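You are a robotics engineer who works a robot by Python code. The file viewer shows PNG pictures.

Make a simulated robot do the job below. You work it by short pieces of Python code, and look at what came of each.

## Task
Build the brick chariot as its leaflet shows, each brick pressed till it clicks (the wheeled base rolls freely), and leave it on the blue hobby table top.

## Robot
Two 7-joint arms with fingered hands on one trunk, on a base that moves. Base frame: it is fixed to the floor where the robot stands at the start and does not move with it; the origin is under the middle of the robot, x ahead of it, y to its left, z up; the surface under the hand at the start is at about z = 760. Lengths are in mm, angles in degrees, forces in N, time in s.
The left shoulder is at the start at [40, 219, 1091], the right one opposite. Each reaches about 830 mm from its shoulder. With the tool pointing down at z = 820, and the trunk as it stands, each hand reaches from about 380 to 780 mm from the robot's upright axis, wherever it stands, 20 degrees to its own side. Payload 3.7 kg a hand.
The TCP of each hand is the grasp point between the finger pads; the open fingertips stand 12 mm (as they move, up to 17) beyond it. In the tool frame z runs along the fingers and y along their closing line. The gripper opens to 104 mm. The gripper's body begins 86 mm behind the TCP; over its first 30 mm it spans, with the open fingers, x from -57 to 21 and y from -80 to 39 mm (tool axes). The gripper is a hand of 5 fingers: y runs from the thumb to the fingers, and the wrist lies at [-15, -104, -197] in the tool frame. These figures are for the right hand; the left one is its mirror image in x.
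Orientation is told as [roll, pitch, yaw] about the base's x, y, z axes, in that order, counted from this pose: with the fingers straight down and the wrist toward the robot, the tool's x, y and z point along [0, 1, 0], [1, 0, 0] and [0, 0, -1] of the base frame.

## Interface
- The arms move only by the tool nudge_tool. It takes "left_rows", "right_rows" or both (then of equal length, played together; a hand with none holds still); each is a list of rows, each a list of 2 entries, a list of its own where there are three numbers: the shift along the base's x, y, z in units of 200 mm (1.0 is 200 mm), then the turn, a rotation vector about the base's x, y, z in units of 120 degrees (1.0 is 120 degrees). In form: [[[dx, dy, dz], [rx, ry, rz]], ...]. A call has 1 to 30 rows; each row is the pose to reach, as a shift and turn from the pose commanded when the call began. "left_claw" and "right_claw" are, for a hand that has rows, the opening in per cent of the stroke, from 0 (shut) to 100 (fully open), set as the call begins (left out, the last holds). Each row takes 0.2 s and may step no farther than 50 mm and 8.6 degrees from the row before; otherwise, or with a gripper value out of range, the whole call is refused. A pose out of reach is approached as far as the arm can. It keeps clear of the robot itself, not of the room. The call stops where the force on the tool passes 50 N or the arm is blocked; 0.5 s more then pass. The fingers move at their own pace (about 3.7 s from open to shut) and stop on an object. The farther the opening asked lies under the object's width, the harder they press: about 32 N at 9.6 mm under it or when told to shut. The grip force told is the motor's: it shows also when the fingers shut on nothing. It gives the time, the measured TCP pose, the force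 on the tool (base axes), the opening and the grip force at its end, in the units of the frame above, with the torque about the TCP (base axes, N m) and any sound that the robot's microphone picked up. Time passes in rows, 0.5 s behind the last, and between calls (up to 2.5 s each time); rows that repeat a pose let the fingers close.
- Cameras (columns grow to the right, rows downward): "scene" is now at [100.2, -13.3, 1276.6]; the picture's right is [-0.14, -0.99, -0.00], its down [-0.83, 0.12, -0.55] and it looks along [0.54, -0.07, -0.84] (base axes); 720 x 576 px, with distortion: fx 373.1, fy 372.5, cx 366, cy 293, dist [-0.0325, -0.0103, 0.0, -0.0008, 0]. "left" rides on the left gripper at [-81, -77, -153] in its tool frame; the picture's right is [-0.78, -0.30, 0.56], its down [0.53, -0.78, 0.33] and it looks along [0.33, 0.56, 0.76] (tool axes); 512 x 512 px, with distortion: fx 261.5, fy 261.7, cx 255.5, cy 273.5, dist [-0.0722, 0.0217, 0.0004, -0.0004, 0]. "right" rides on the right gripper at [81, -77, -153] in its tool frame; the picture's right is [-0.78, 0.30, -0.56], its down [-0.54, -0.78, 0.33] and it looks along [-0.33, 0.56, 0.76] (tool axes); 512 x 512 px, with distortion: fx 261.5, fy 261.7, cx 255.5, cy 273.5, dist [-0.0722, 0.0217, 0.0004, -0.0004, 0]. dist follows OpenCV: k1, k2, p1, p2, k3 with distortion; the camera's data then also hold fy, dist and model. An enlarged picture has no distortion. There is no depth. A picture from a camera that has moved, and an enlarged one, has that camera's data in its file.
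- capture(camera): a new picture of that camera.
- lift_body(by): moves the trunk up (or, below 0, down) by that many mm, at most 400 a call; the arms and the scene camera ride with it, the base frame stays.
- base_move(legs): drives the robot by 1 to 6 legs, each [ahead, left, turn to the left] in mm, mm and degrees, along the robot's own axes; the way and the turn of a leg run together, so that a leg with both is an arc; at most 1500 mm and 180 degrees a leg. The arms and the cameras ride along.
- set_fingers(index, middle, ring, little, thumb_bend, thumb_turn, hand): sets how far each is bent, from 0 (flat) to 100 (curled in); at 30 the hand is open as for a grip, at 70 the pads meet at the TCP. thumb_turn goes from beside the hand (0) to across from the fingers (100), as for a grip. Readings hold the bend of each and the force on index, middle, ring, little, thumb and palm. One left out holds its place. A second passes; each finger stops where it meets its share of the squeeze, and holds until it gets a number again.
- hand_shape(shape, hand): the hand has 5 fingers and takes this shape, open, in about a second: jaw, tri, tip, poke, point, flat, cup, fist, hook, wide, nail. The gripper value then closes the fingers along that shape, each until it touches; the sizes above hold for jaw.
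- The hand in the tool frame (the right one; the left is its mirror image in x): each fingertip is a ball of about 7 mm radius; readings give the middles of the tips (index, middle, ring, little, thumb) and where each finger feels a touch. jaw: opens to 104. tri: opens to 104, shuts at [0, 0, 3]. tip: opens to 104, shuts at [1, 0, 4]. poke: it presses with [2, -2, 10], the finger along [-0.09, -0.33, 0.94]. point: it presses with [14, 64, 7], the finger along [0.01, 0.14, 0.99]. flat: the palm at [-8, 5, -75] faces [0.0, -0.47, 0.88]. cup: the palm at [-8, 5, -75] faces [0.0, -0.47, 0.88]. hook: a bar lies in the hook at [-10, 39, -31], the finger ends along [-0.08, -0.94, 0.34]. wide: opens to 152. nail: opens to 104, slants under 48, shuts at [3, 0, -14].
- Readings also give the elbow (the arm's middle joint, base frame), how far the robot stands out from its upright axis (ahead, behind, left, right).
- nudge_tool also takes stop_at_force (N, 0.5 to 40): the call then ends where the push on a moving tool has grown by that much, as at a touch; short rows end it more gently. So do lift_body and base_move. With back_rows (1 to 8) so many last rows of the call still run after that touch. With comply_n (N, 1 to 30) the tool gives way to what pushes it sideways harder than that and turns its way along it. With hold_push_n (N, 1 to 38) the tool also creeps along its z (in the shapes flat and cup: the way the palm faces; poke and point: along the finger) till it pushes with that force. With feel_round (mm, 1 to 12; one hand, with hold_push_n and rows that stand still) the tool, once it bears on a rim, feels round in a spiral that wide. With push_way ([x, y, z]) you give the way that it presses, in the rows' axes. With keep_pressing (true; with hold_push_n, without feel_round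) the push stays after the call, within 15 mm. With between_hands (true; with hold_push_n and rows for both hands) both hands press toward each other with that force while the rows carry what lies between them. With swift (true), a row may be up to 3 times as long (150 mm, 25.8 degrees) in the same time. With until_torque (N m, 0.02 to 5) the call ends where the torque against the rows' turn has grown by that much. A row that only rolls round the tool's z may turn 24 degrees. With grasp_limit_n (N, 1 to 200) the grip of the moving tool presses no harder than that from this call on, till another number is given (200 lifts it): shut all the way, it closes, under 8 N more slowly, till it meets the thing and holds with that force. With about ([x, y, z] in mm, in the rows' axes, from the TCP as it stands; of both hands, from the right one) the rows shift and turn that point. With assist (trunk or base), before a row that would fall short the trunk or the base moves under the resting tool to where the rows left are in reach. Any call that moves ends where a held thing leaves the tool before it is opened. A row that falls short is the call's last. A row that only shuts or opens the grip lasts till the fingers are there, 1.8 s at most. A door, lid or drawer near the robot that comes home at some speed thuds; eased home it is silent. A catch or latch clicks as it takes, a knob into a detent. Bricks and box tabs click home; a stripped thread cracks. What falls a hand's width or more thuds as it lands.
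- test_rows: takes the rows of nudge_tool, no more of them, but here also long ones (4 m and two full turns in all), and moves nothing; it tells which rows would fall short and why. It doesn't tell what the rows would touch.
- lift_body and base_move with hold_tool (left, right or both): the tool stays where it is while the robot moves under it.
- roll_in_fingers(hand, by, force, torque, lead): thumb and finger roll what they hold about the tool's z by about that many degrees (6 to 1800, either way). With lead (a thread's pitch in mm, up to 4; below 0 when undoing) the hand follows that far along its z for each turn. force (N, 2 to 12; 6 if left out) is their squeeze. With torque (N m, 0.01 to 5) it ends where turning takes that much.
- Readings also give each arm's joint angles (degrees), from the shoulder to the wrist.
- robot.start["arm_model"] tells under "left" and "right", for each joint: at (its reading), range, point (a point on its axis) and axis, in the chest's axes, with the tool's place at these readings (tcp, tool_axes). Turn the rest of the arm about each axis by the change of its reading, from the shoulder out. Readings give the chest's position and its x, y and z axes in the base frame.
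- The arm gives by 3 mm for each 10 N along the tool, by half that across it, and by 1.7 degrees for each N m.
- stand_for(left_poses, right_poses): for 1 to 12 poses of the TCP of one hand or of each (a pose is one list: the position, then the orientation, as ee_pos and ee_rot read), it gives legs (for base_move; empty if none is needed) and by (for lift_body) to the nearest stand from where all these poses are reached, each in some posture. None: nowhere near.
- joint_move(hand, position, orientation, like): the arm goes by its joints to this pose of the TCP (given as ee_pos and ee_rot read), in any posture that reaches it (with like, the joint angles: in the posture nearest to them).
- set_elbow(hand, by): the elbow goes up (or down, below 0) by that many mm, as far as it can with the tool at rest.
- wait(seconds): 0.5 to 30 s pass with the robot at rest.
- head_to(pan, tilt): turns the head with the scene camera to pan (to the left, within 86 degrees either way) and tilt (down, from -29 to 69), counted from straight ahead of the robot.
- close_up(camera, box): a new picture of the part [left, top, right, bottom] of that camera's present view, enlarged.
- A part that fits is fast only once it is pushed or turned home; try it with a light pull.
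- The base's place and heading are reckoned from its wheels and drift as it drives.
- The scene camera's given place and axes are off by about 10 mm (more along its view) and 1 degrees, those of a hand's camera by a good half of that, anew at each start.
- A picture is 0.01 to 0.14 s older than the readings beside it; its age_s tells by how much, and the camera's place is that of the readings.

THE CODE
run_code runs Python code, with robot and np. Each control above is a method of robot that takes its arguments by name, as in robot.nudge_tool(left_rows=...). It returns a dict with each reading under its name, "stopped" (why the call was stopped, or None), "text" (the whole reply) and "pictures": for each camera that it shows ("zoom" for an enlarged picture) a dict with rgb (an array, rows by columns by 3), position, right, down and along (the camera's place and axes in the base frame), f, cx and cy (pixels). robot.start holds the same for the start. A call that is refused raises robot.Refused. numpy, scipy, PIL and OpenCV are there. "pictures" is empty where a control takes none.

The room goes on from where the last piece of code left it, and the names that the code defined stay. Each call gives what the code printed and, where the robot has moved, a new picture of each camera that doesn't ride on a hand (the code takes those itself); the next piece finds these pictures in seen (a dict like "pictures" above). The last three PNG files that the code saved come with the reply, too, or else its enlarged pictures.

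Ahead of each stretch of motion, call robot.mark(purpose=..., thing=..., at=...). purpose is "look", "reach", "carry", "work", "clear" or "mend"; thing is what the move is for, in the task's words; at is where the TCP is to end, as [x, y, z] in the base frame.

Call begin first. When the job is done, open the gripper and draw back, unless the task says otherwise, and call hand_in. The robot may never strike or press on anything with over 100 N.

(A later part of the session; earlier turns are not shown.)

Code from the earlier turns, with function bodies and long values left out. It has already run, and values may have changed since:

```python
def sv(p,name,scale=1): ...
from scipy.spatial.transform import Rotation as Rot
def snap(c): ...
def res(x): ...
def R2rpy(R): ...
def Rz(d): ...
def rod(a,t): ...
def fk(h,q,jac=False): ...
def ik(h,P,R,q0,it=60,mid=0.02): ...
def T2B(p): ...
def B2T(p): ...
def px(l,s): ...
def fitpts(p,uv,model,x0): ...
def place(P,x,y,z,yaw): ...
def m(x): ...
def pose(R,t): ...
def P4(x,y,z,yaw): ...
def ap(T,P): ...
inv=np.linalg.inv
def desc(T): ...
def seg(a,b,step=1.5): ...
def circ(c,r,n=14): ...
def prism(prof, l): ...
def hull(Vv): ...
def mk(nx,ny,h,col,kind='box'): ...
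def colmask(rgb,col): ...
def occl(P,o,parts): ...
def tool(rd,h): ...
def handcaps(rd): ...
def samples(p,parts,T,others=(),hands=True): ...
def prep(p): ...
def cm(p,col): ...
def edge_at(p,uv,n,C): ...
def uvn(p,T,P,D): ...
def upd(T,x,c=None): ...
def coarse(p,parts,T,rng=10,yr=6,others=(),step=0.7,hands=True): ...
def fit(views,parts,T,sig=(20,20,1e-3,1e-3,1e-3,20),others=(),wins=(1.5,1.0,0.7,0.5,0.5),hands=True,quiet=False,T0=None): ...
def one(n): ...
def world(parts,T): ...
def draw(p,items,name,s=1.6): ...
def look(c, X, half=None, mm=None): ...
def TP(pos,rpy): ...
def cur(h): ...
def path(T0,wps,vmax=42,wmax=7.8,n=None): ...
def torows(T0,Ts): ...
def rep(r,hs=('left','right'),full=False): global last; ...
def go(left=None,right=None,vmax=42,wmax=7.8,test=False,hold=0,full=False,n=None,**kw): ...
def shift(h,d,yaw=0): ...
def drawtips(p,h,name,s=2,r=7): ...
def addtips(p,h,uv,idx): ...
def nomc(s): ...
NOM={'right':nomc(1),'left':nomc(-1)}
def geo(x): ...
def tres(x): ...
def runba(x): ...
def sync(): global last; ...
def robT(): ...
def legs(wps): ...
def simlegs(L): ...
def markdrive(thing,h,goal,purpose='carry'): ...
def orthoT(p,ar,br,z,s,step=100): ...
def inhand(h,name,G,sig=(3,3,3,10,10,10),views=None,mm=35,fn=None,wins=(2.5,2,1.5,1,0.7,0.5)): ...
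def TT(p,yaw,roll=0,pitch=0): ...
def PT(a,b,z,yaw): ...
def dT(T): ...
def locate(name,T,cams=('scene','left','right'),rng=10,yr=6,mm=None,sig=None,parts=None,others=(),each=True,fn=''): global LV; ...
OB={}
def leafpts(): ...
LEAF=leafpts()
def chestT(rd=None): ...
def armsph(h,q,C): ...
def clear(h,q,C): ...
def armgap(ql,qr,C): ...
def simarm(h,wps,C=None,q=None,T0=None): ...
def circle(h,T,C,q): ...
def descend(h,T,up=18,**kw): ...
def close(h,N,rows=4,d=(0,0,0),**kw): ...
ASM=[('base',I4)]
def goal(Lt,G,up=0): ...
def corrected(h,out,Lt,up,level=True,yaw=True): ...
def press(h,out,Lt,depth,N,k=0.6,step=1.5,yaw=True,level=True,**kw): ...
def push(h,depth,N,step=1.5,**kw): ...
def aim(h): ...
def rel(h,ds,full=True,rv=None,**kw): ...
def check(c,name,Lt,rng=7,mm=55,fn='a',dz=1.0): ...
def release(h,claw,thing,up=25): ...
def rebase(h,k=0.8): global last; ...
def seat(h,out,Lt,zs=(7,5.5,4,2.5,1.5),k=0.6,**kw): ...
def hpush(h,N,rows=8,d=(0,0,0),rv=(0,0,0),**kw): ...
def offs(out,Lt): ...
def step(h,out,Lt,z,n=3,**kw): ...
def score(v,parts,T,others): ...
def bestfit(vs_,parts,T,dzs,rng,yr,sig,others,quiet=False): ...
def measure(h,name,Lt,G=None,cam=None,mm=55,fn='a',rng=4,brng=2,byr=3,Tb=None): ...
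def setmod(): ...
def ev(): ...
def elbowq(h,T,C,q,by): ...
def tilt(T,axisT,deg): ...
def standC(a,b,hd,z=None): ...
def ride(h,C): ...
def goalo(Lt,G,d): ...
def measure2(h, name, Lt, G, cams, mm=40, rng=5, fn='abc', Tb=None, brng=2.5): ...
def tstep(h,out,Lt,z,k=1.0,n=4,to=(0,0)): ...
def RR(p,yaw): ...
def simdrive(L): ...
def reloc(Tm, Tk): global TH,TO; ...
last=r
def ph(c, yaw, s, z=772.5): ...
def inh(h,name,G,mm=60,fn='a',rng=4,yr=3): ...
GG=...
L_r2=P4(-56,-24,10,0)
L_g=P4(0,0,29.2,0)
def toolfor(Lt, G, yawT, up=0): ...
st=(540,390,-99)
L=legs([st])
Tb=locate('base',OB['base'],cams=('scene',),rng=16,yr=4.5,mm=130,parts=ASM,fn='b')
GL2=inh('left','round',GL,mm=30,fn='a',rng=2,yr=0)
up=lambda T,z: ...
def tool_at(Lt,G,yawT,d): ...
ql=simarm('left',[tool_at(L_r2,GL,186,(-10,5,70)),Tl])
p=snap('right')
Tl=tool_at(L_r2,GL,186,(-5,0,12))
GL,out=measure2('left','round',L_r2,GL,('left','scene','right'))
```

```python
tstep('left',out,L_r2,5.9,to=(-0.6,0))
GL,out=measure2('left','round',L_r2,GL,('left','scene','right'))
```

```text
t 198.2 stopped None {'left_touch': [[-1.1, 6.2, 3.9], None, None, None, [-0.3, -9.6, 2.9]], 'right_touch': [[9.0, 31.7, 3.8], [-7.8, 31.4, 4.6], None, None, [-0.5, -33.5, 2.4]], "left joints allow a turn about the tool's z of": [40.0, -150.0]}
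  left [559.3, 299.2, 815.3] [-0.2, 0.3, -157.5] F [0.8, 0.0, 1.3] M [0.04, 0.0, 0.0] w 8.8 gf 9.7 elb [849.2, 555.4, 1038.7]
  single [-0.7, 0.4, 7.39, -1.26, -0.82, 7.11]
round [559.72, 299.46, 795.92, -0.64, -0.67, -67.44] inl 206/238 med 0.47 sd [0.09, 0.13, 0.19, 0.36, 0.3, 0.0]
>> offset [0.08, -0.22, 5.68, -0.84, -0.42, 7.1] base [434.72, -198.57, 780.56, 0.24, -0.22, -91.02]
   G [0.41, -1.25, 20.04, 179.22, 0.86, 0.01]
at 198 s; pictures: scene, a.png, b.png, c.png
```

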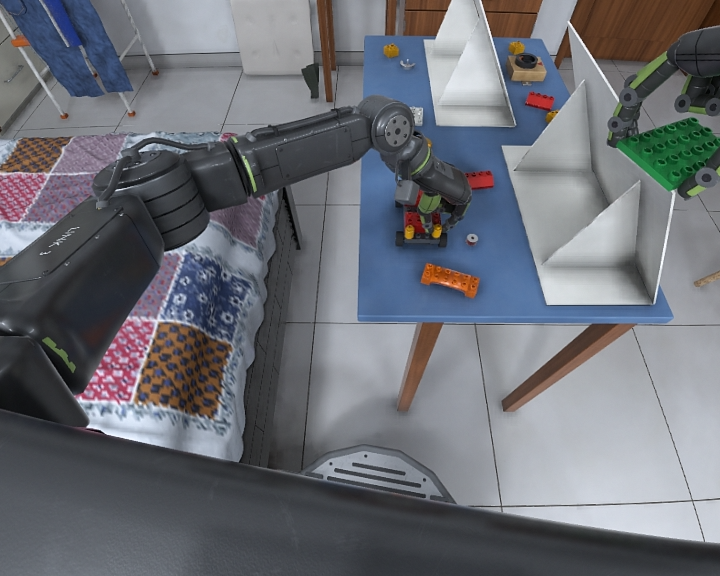

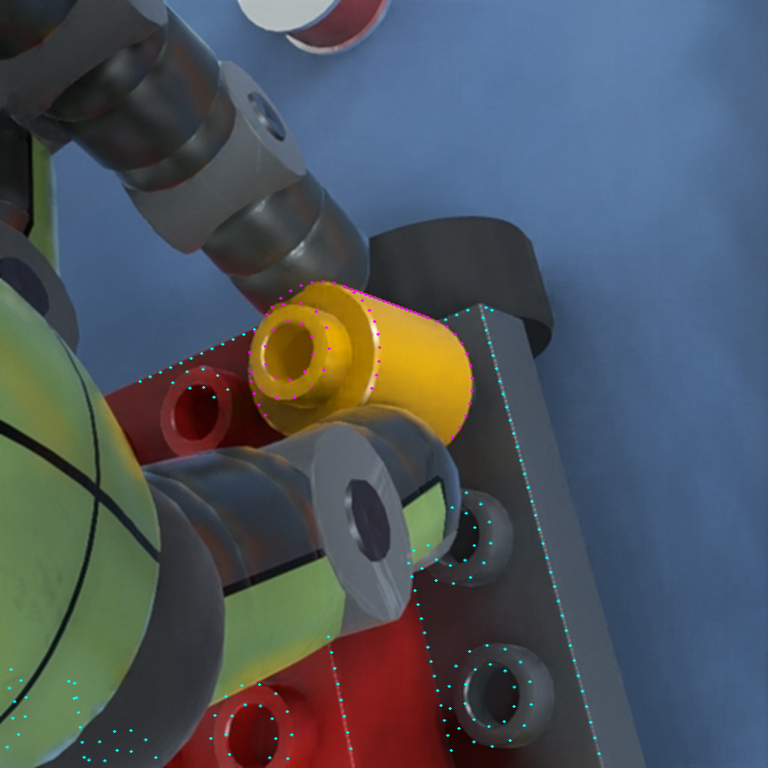

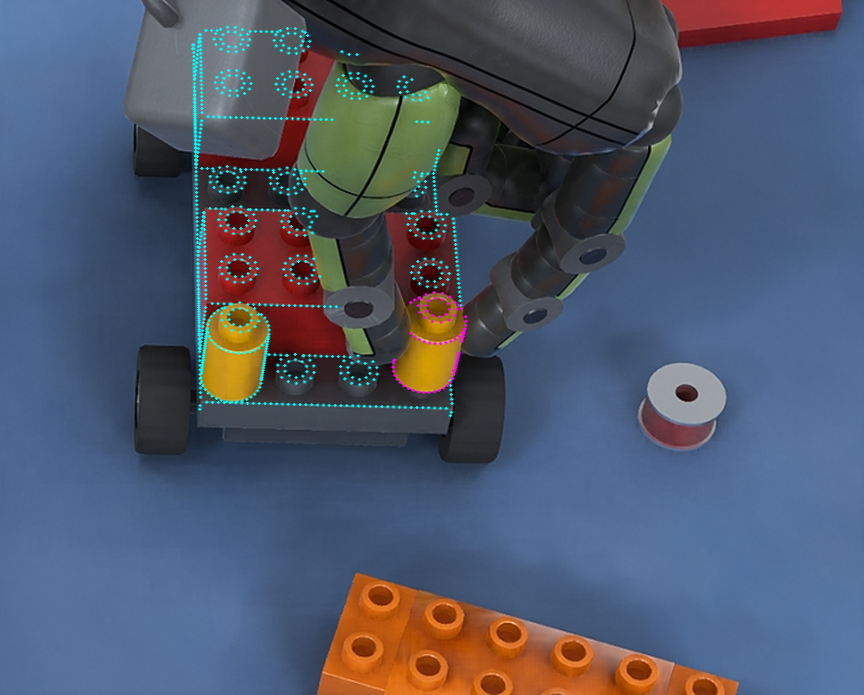

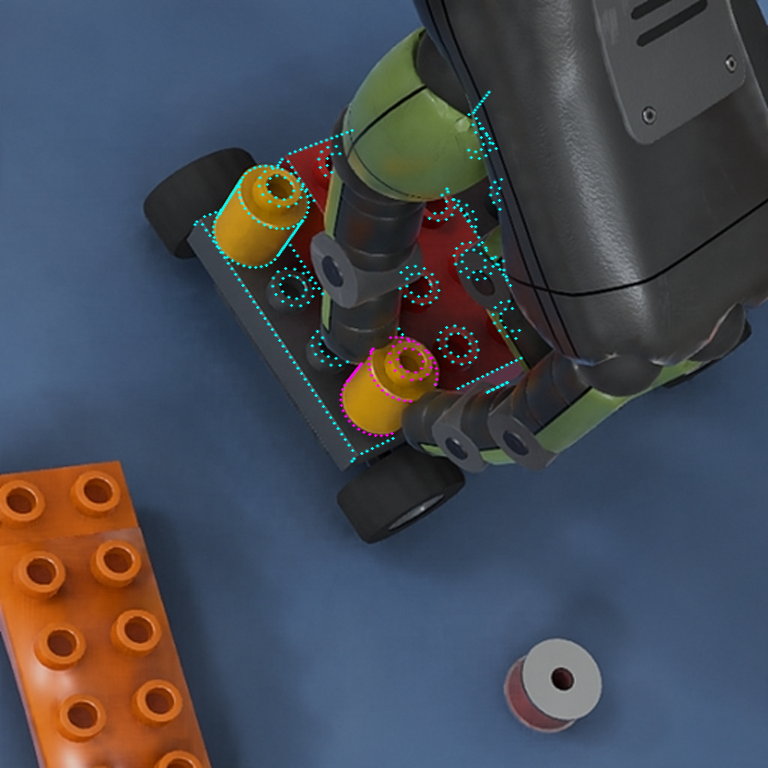

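```python
robot.mark(purpose='work',thing='second yellow round brick',at=(cur('left')[:3,3]-[0,0,5.7]).round(1).tolist())
dd=OB['base'][:3,:3]@[-0.15,0.1,0]
rel('left',[dd+(0,0,-z) for z in (1,2,3,4,5,5.5)],grasp_limit_n=13)
GL,out=measure2('left','round',L_r2,GL,('left','scene','right'),rng=7)
```

```text
t 199.6 stopped None {'left_touch': [[-1.0, 6.4, 3.7], None, None, None, [0.1, -9.1, 3.7]], 'right_touch': [[8.6, 31.4, 4.1], [-7.8, 31.1, 4.7], None, None, [-0.1, -33.1, 2.9]], "left joints allow a turn about the tool's z of": [40.0, -150.0]}
  left [559.2, 300.3, 813.1] [-0.1, 0.2, -157.4] F [0.5, -0.2, 3.8] M [0.01, -0.05, 0.01] w 9.4 gf 13.4 elb [846.9, 557.3, 1038.2]
    tips [[-1.1, 10.6, 4.2], [9.0, -2.1, -57.2], [25.7, -3.9, -65.6], [37.3, -5.1, -69.7], [0.4, -13.9, 2.3]] ff [12.4, 0.1, 0.0, 0.0, 13.4, 0.0] q [68.1, 14.5, -78.6, 66.4, 86.5, -53.6, -31.2]
  single [-1.01, 0.08, 4.45, 1.09, -1.63, 7.07]
round [558.4, 301.03, 793.57, 1.56, -1.48, -67.5] inl 203/240 med 0.44 sd [0.08, 0.13, 0.19, 0.33, 0.28, 0.0]
>> offset [-0.49, -0.32, 3.38, 1.34, -1.39, 7.06] base [433.97, -197.23, 780.36, 0.23, -0.06, -91.04]
   G [0.82, -1.34, 18.99, -178.5, 1.59, 0.05]
at 200 s; pictures: scene, a.png, b.png, c.png
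```

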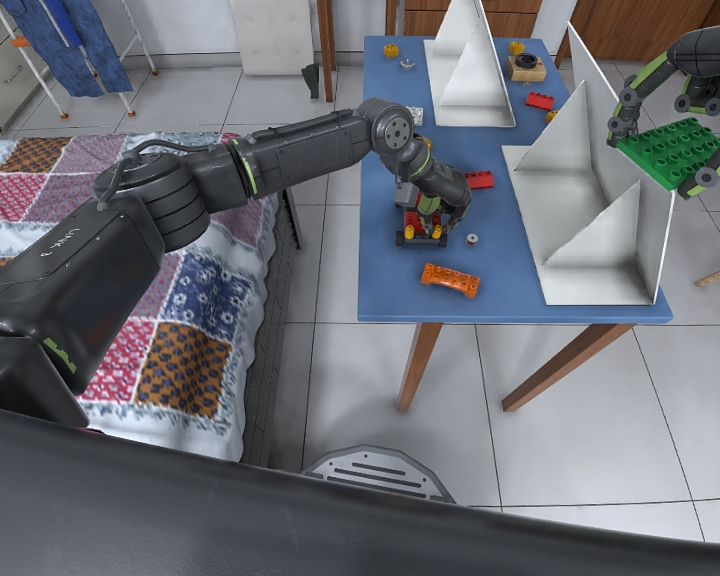

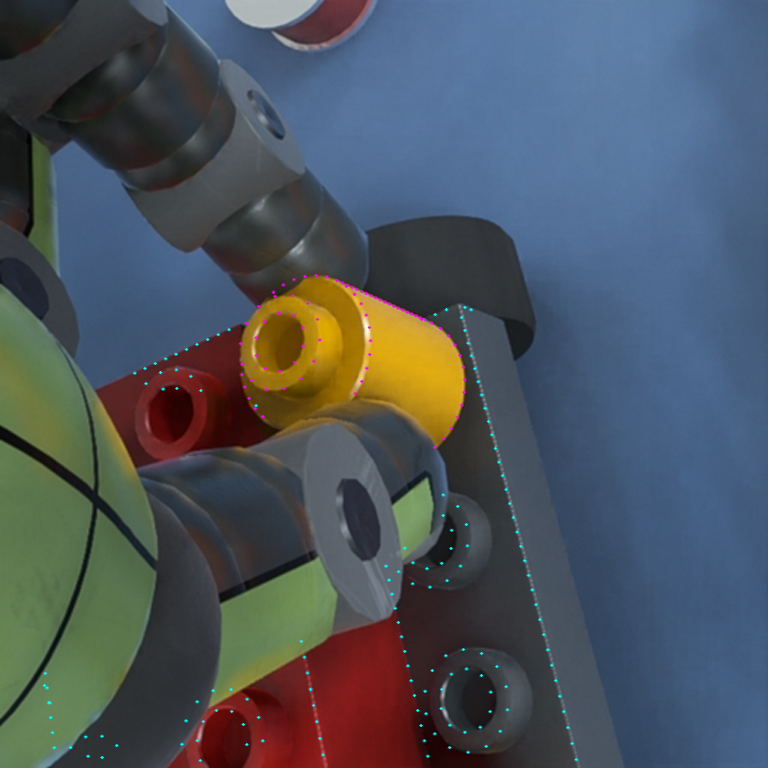

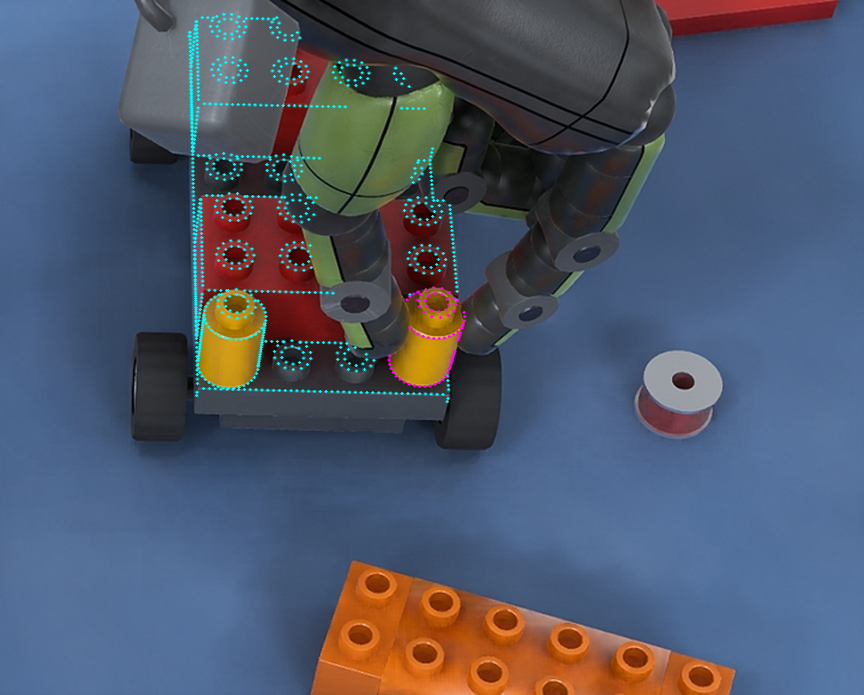

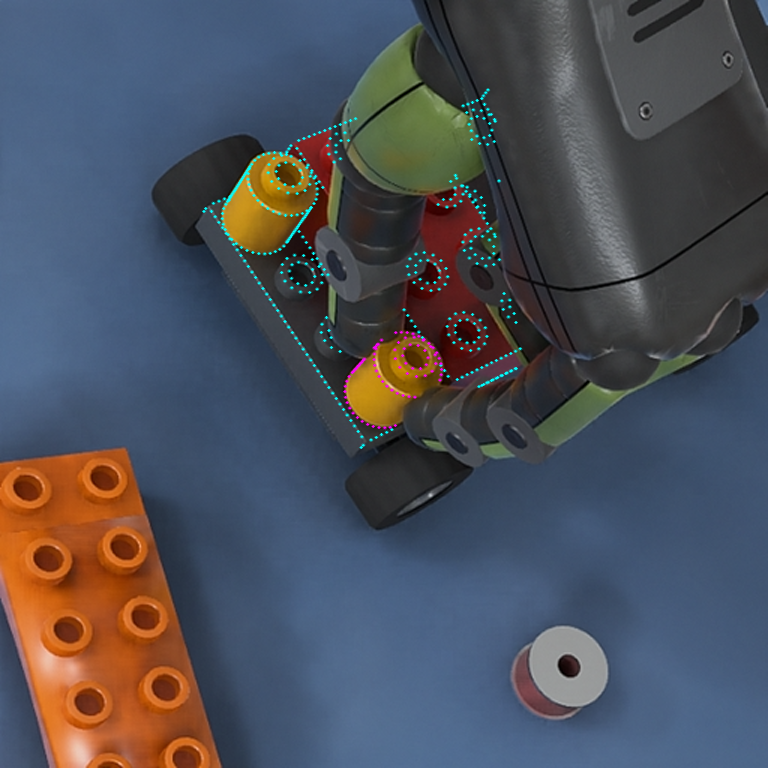

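```python
dd=OB['base'][:3,:3]@[0.7,0.6,0]
rel('left',[dd*min(1,z/2)+(0,0,-z) for z in (1,2,3,4,5,6,6.5,6.5)])
GL,out=measure2('left','round',L_r2,GL,('left','scene','right'),rng=7)
```

```text
t 201.5 stopped None {'left_touch': [[0.1, 6.3, 4.2], None, None, None, [0.0, -10.0, 3.1]], 'right_touch': [[9.7, 31.6, 4.2], [-9.4, 30.6, 4.0], None, None, [-1.2, -33.2, 3.3]], "left joints allow a turn about the tool's z of": [40.0, -140.0], 'heard': 'click'}
  left [559.7, 298.6, 807.7] [0.0, 0.0, -157.5] F [0.7, 0.5, 6.9] M [0.0, -0.01, 0.02] w 9.3 gf 13.1 elb [845.3, 554.5, 1032.8]
    tips [[-1.1, 10.6, 4.2], [9.0, -2.1, -57.2], [25.7, -3.9, -65.6], [37.3, -5.1, -69.7], [-0.2, -14.6, 3.0]] ff [12.6, 0.0, 0.1, 0.0, 13.8, 0.0] q [67.6, 14.2, -78.4, 65.3, 86.6, -53.2, -32.2]
  single [0.12, 0.93, -2.39, 4.52, -4.61, 7.52]
round [562.19, 298.8, 789.55, 4.03, -4.7, -67.68] inl 108/187 med 0.64 sd [0.26, 0.42, 0.4, 1.17, 0.79, 0.0]
>> offset [0.22, 0.77, -2.45, 3.98, -4.66, 7.56] base [435.19, -199.96, 782.05, 0.05, -0.03, -91.72]
   G [1.35, -2.83, 18.0, -175.92, 4.71, 0.24]
at 202 s; pictures: scene, a.png, b.png, c.png
```

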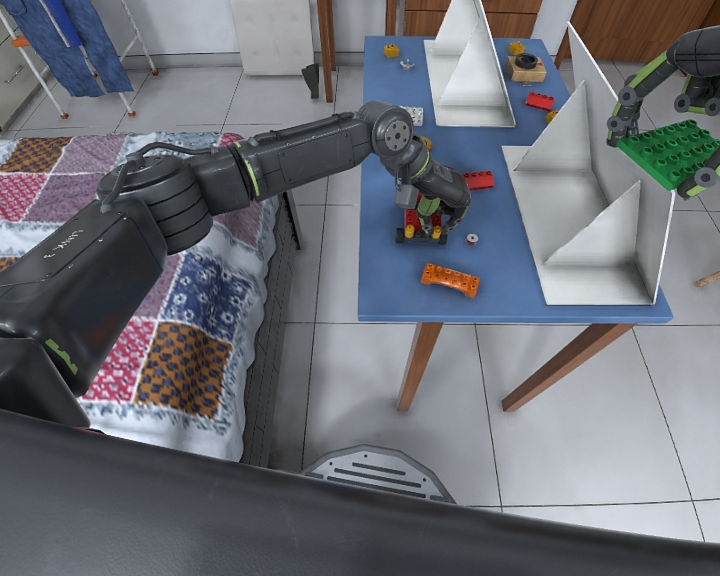

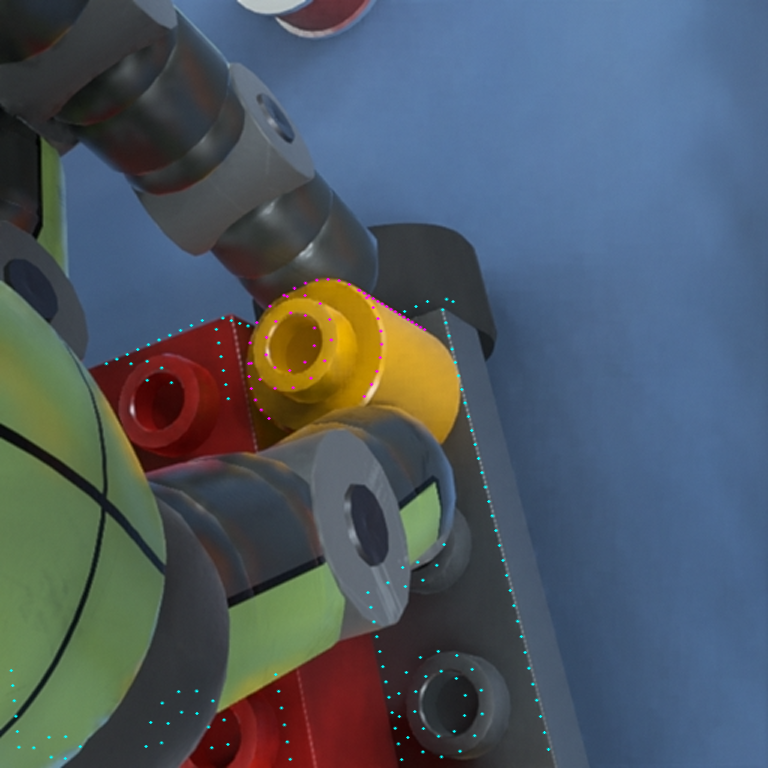

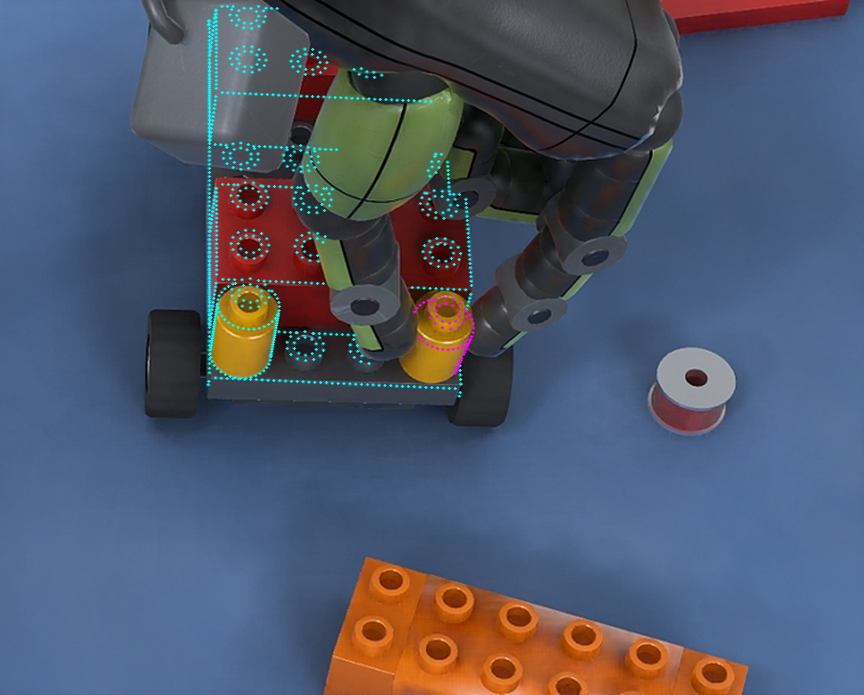

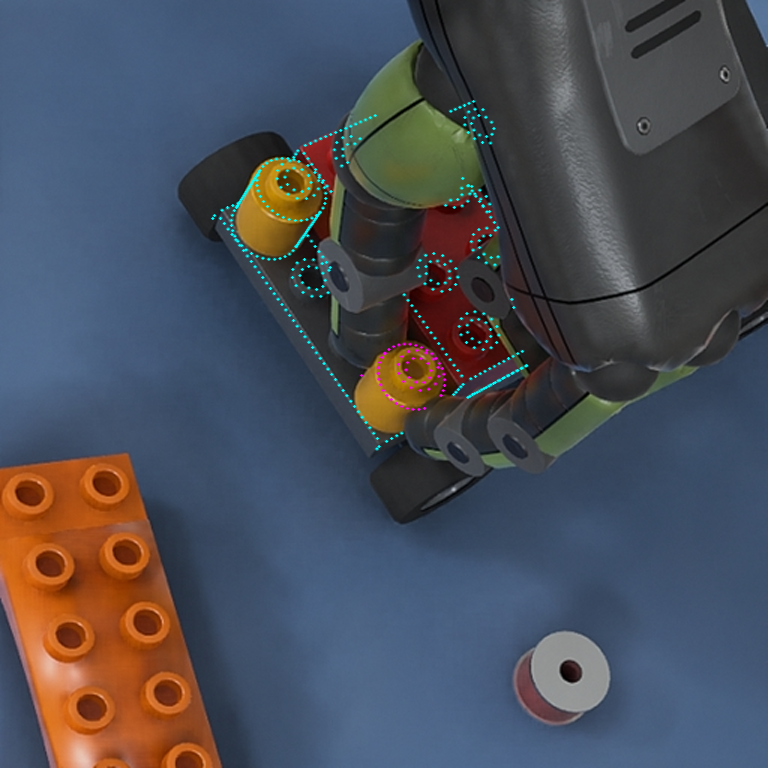

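```python
ASM.append(('round',L_r2))
best=None
vs_=[look(c,ap(OB['base'],[-30,0,20]),mm=75) for c in ('scene','right','left')]
for pit in (0,-3,-6,-9,-12):
    T=OB['base']@P4(-44,0,-5,0)@pose(Rot.from_euler('y',pit,degrees=True).as_matrix(),[0,0,0])@P4(44,0,5,0)
    T=coarse(vs_[0],ASM,T,6,1.5);T=fit(vs_[:1],ASM,T,(5,5,2,3,3,3),wins=(1.5,1,.7,.5),quiet=True);s=score(vs_[0],ASM,T,())
    print(pit,round(s,2),dT(T))
    if best is None or s>best[0]: best=(s,T)
draw(vs_[0],[(ASM,best[1])],'a.png',1.4);sv(vs_[1],'b.png',1.5);sv(snap('left'),'c.png',1.5)
aim('left')
```

```text
0 1.67 [435.85, -199.48, 781.44, 0.53, -1.47, -90.88]
-3 1.81 [435.7, -202.48, 784.09, 0.48, -5.63, -90.71]
-6 1.95 [434.92, -203.71, 786.13, -0.39, -8.32, -91.13]
-9 1.96 [434.99, -203.53, 786.68, -0.37, -8.62, -91.11]
-12 1.97 [435.03, -203.04, 787.93, -0.43, -9.23, -91.16]
aim - measured [ 0.7  0.9 -3.2]
at 202 s; pictures: scene, a.png, b.png, c.png
```

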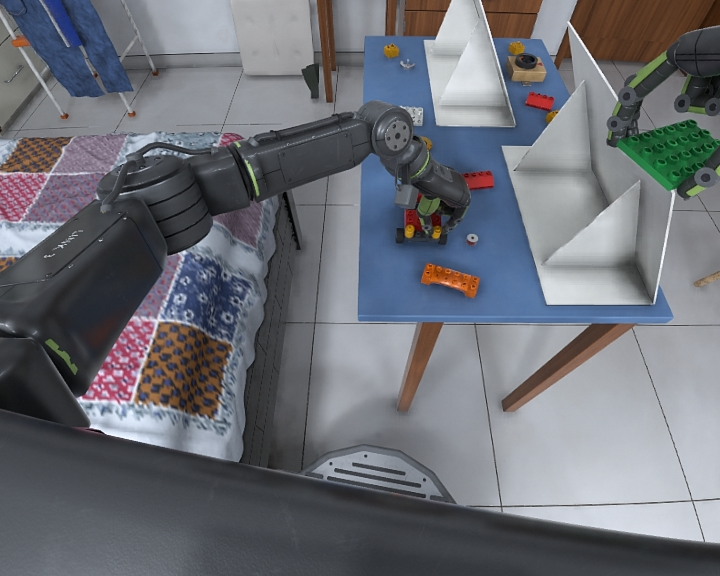

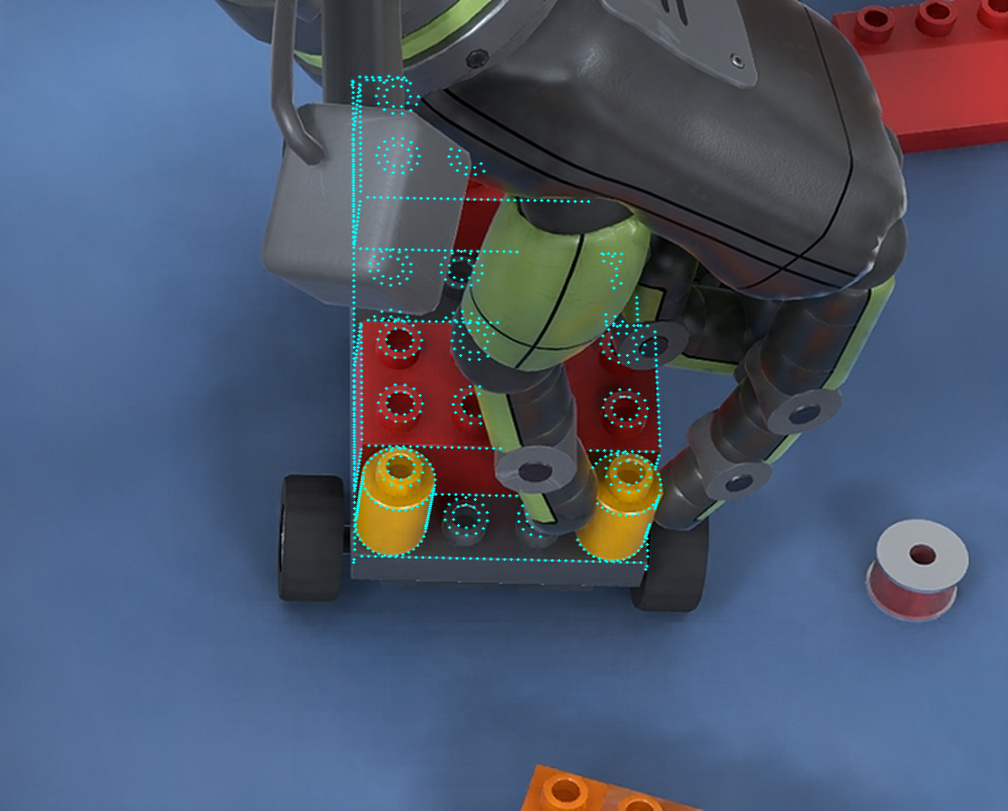

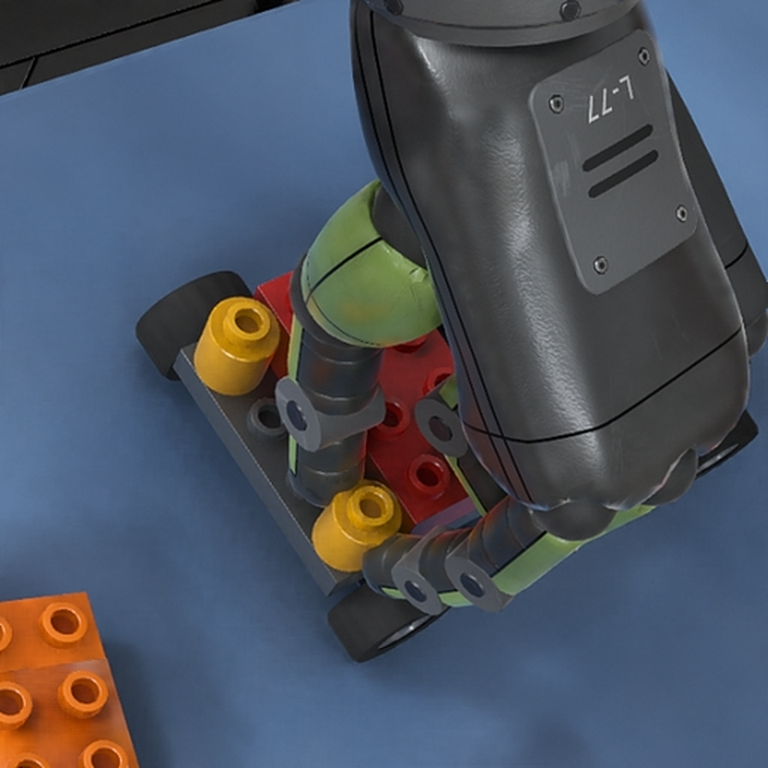

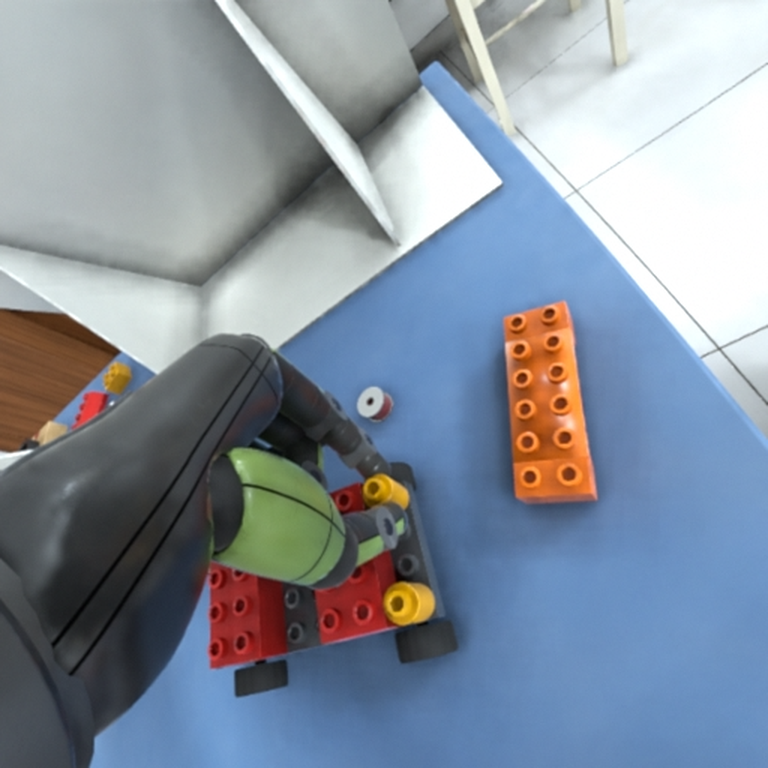

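```python
robot.mark(purpose='mend',thing='wheeled base',at=(cur('left')[:3,3]+[0,0,3]).round(1).tolist())
rel('left',[(0,0,z) for z in (1.2,2.4,3.4,4.2,4.9,5.5,6.0,6.3)],grasp_limit_n=4)
vs_=[look(c,ap(OB['base'],[-30,0,20]),mm=75) for c in ('scene','right','left')]
for pit in (0,-3,-6,-9):
    T=OB['base']@P4(-44,0,-5,0)@pose(Rot.from_euler('y',pit,degrees=True).as_matrix(),[0,0,0])@P4(44,0,5,0)
    T=coarse(vs_[0],ASM,T,6,1.5);T=fit(vs_[:1],ASM,T,(5,5,2,3,3,3),wins=(1.5,1,.7,.5),quiet=True);s=score(vs_[0],ASM,T,())
    print(pit,round(s,2),dT(T))
sv(vs_[0],'a.png',1.4)
```

```text
t 203.3 stopped None {'left_touch': [[-0.8, 6.3, 4.6], None, None, None, [-0.5, -9.0, 3.2]], 'right_touch': [[8.7, 31.0, 5.0], [-9.4, 30.3, 4.5], None, None, [-0.2, -32.4, 2.9]], "left joints allow a turn about the tool's z of": [40.0, -150.0]}
  left [559.9, 299.3, 809.9] [-0.2, 0.1, -157.6] F [-1.0, 0.3, 1.3] M [0.03, 0.0, -0.02] w 9.3 gf 4.0 elb [845.6, 554.7, 1033.9]
    tips [[-1.2, 11.7, 4.4], [8.1, -2.5, -55.6], [25.4, -5.9, -62.6], [37.3, -5.2, -69.0], [-0.2, -14.6, 3.0]] ff [5.1, 0.0, 0.0, 0.0, 3.9, 0.0] q [67.8, 14.4, -78.3, 65.9, 86.6, -53.7, -31.8]
0 2.01 [435.33, -199.85, 779.08, -0.2, -0.04, -91.27]
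-3 2.0 [435.39, -199.92, 780.61, -0.22, -1.27, -91.28]
-6 1.95 [435.58, -199.48, 782.63, -0.14, -2.3, -91.27]
-9 1.78 [435.9, -199.87, 787.17, -0.28, -6.08, -91.01]
at 203 s; pictures: scene, a.png
```

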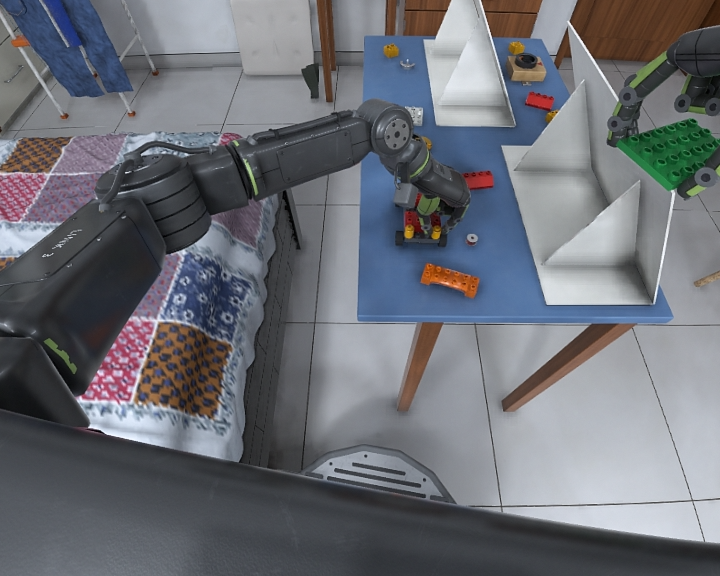

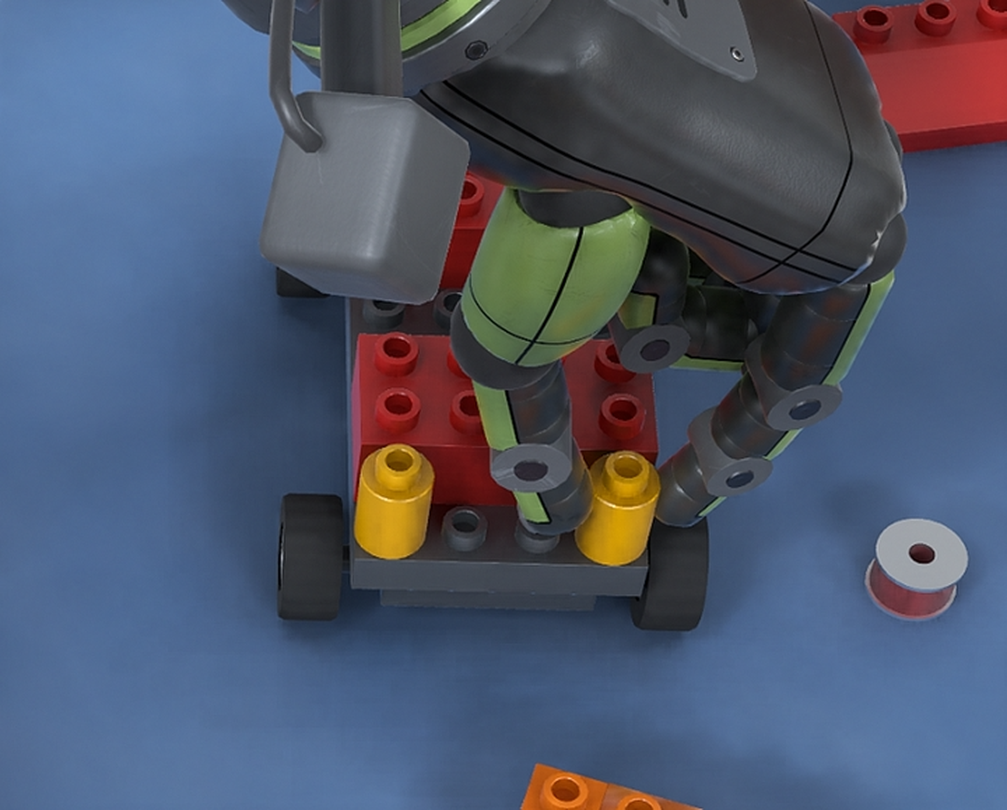

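```python
Tw=TT((600,-150,920),186)
T=Tw@NOM['left']
for q in [(-48,32,30),(48,32,30),(48,-32,30),(-48,-32,30)]:
    x=ap(inv(T),ap(OB['base'],q));print('uv',(x[:2]/x[2]*261+[255,273]).round(),'dist',np.linalg.norm(x).round())
for p_,y_ in [((600,-150,920),205),((590,-120,920),215),((590,-120,950),220)]:
    T=TT(p_,y_)@NOM['left'];print(p_,y_,[( lambda x:(x[:2]/x[2]*261+[255,273]).round().tolist())(ap(inv(T),ap(OB['base'],q))) for q in [(-48,32,30),(48,32,30),(48,-32,30),(-48,-32,30)]])
    ql=simarm('left',[up(cur('left'),40),TT(p_,y_)])
    Tr=toolfor(L_g,GG,-1)
    qr=simarm('right',[TT((400,-100,980),-25),up(Tr,50),Tr]);print(armgap(ql,qr,chestT()))
```

```text
uv [278. 245.] dist 342.0
uv [222. 276.] dist 380.0
uv [217. 241.] dist 417.0
uv [267. 209.] dist 382.0
(600, -150, 920) 205 [[309.0, 231.0], [245.0, 246.0], [249.0, 208.0], [309.0, 188.0]]
left err 0 clear 168 elbowT [ 928.   65. 1091.] q [ 74.  47. -73.  95.  87. -59. -12.]
right err 0 clear 29 elbowT [ 246.  102. 1022.] q [ 64.   7. -55.  44.  85. -79. -72.]
65.59435624104793
(590, -120, 920) 215 [[302.0, 237.0], [242.0, 240.0], [252.0, 202.0], [311.0, 192.0]]
left err 0 clear 168 elbowT [ 938.   72. 1095.] q [ 74.  50. -76. 107.  74. -59.  11.]
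right err 0 clear 29 elbowT [ 246.  102. 1022.] q [ 64.   7. -55.  44.  85. -79. -72.]
64.59090392914686
(590, -120, 950) 220 [[320.0, 245.0], [261.0, 242.0], [273.0, 205.0], [332.0, 201.0]]
left err 0 clear 168 elbowT [ 938.   69. 1109.] q [ 78.  50. -75. 109.  73. -63.  19.]
right err 0 clear 29 elbowT [ 246.  102. 1022.] q [ 64.   7. -55.  44.  85. -79. -72.]
81.03107030830546
at 203 s; pictures: none, as the robot has not moved
```

```python
Tw=TT((590,-120,940),220)
robot.mark(purpose='clear',thing='second yellow round brick',at=Tw[:3,3].round(1).tolist())
dd=OB['base'][:3,:3]@[-1,0,0]
rel('left',[(0,0,0),dd*0.3+(0,0,0.3),dd+(0,0,1.5),dd*3+(0,0,8),dd*5+(0,0,22)],left_claw=22,full=False)
r=go(left=[shift('left',(0,0,40)),Tw]);sync()
Tb=locate('base',OB['base'],cams=('scene','left','right'),rng=6,yr=1.5,mm=90,parts=ASM,fn='abc')
S=armsph('right',qr,chestT());d=np.linalg.norm(B2T(S[:,:3])[:,None]-LEAF[None],axis=2).min(1)-S[:,3];i=np.argsort(d)[:4];print(np.c_[B2T(S[i,:3]),S[i,3],d[i]].round())
```

```text
t 205.4 stopped None {'right_touch': [[8.9, 31.1, 3.5], [-8.9, 31.7, 4.6], None, None, [-2.1, -32.8, 3.6]], "left joints allow a turn about the tool's z of": [40.0, -150.0]}
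  left [559.3, 304.7, 832.4] [-0.1, 0.2, -157.5] F [0.4, 0.9, 0.6] M [-0.04, 0.04, -0.02] w 22.7 gf 0.1 elb [853.8, 555.5, 1045.1]
t 208.0 stopped None {'right_touch': [[9.0, 30.2, 4.3], [-9.1, 29.7, 4.5], None, None, [0.9, -33.2, 3.2]], "left joints allow a turn about the tool's z of": [170.0, -160.0]}
  left [725.4, 368.7, 939.0] [-0.1, -0.1, -123.6] F [1.4, 0.4, 0.3] M [0.01, -0.01, 0.0] w 22.7 gf 0.1 elb [1005.4, 650.3, 1102.0]
    scene [435.54, -198.26, 780.8, -0.0, -0.0, -91.27]
    left [435.87, -198.71, 780.8, 0.0, -0.0, -91.19]
    right [434.62, -198.04, 780.8, -0.0, -0.0, -91.27]
round [598.9, 252.24, 780.8, -0.0, -0.0, -74.76] inl 2632/3999 med 0.69 sd [0.03, 0.03, 0.0, 0.0, 0.0, 0.04]
   in T [435.62, -198.56, 780.8, -0.0, -0.0, -91.24]
[[ 272.   22. 1021.   48.   47.]
 [ 284.  -18. 1020.   48.   51.]
 [ 259.   62. 1022.   48.   60.]
 [ 296.  -58. 1019.   48.   63.]]
at 208 s; pictures: scene, a.png, b.png, c.png
```

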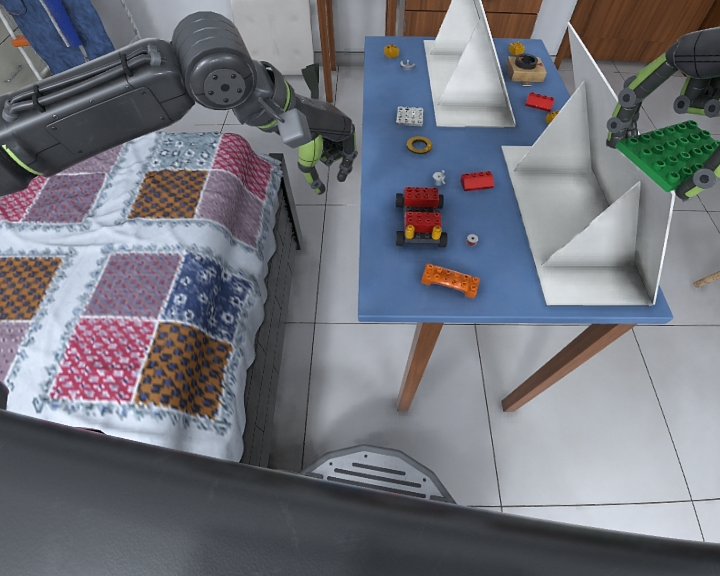

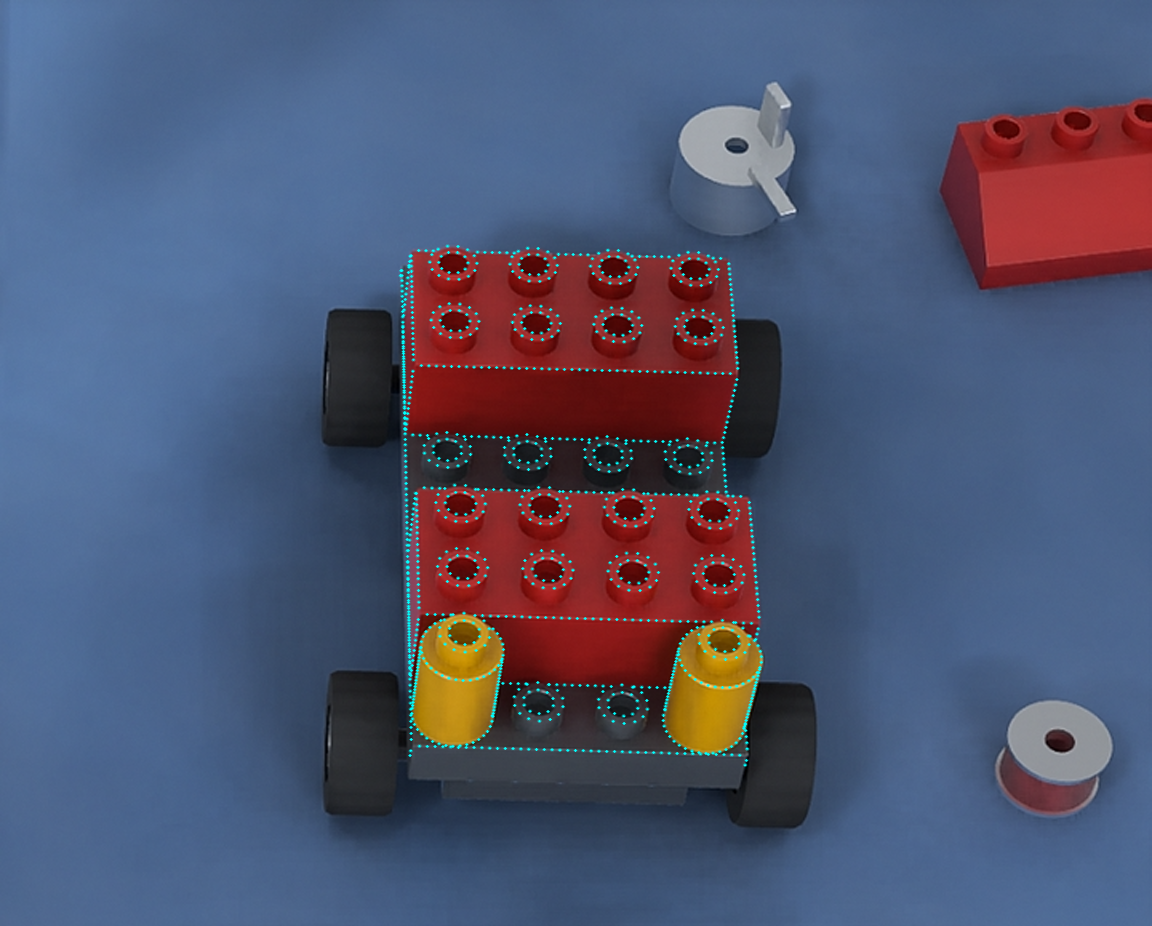

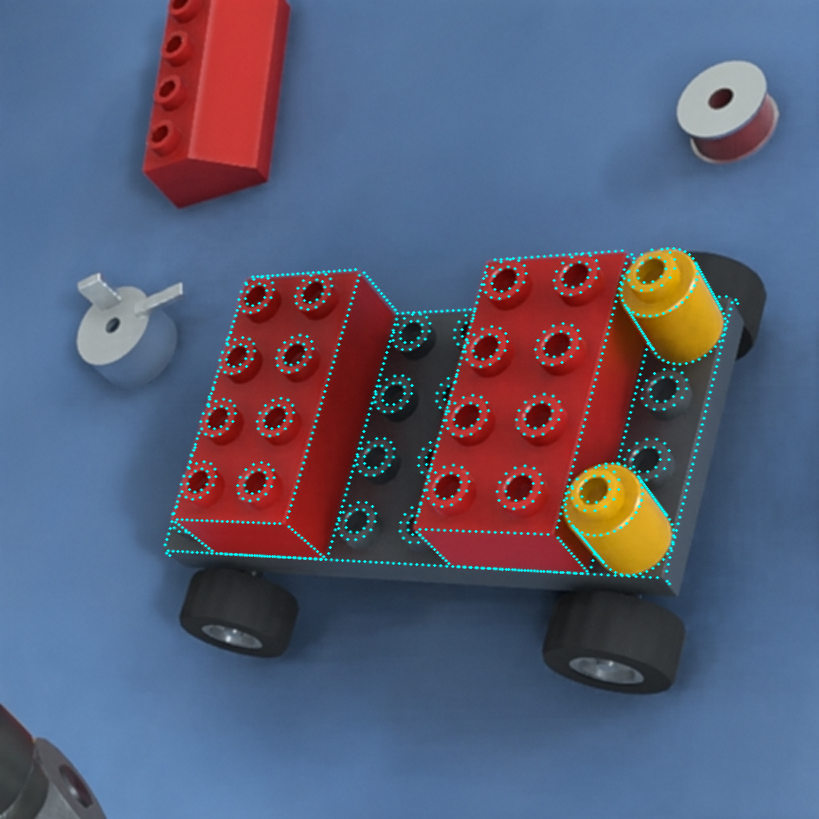

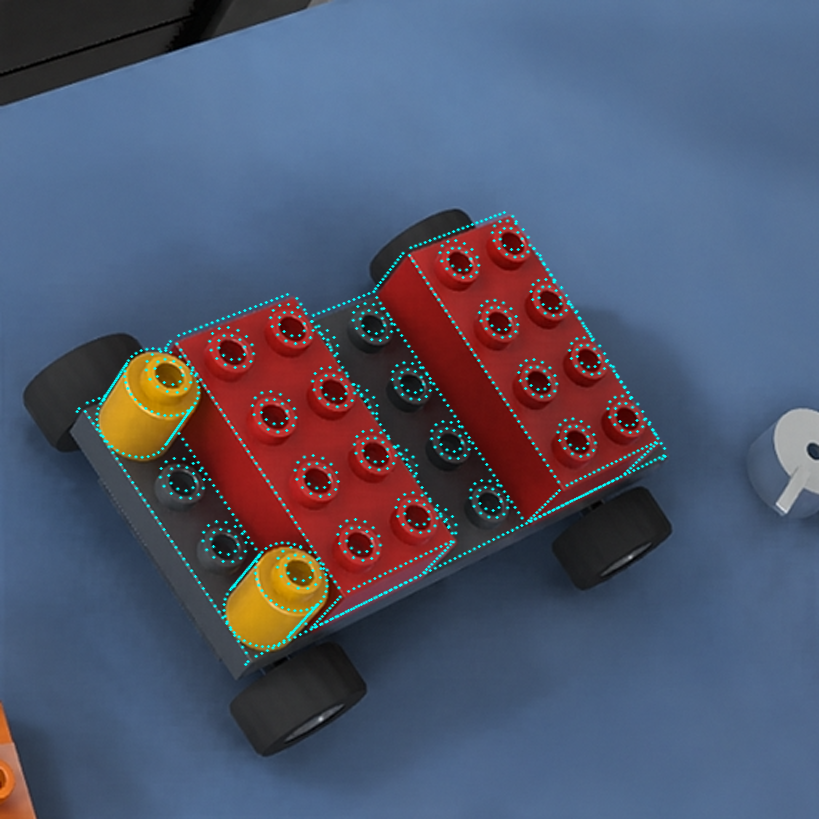

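```python
OB['base']=Tb
print(desc(inv(OB['base'])@toolfor(L_g,GG,-1)@GG))
for w in [TT((430,-130,980),-25),TT((440,-150,960),-25),TT((430,-140,1000),-20),TT((440,-155,950),-15),TT((445,-160,930),-20)]:
    qr=simarm('right',[w,up(toolfor(L_g,GG,-1),14)])
```

```text
[-0.0, -0.0, 29.2, 0.25, 0.03, 179.04]
right err 0 clear 33 elbowT [ 241.  102. 1026.] q [ 65.   8. -55.  47.  85. -80. -70.]
right err 0 clear 35 elbowT [ 241.  102. 1026.] q [ 65.   8. -55.  47.  85. -80. -70.]
right err 0 clear 35 elbowT [ 242.  102. 1025.] q [ 65.   8. -54.  47.  85. -80. -70.]
right err 0 clear 37 elbowT [ 242.  102. 1025.] q [ 65.   8. -54.  47.  85. -80. -70.]
right err 0 clear 37 elbowT [ 241.  102. 1026.] q [ 65.   8. -55.  47.  85. -80. -70.]
at 208 s; pictures: none, as the robot has not moved
```

```python
L_g=P4(0,0,29.2,180)
Tg=goal(L_g,GG,0);Tg=toolfor(L_g,GG,-0.0)
print(desc(inv(OB['base'])@Tg@GG))
robot.mark(purpose='carry',thing='green plate',at=Tg[:3,3].round(1).tolist())
r=go(right=[TT((440,-155,950),-15),up(Tg,13)],hold=1,vmax=36);sync()
print(B2T(last['right_elbow']).round(),clear('right',last['right_joint angles'],chestT()))
GG3,out=measure2('right','green',L_g,GG,('right','left','scene'),mm=75)
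```

```text
[-0.0, -0.0, 29.2, 0.25, 0.03, -179.96]
t 211.1 stopped None {'right_touch': [[9.4, 30.5, 3.5], [-8.9, 30.9, 4.0], None, None, [-0.2, -33.3, 2.9]], "right joints allow a turn about the tool's z of": [150.0, -10.0]}
  right [591.9, 284.9, 831.4] [0.2, 0.3, 16.6] F [0.2, 0.0, -1.0] M [0.03, -0.02, 0.0] w 57.9 gf 9.8 elb [329.7, 486.1, 1021.5]
[ 244.  102. 1022.] 45.9988612621665
  single [-1.1, 1.05, 11.78, 0.13, 0.07, 0.26]
green [598.76, 253.8, 823.08, 0.23, -0.93, 105.65] inl 1049/1454 med 0.41 sd [0.03, 0.05, 0.06, 0.07, 0.1, 0.06]
>> offset [-1.67, 0.55, 12.56, -0.19, 0.63, 0.42] base [435.31, -198.46, 781.31, -0.04, 0.3, -91.25]
   G [-34.35, -1.28, 7.87, -179.93, 0.71, 0.96]
at 211 s; pictures: scene, a.png, b.png, c.png
```

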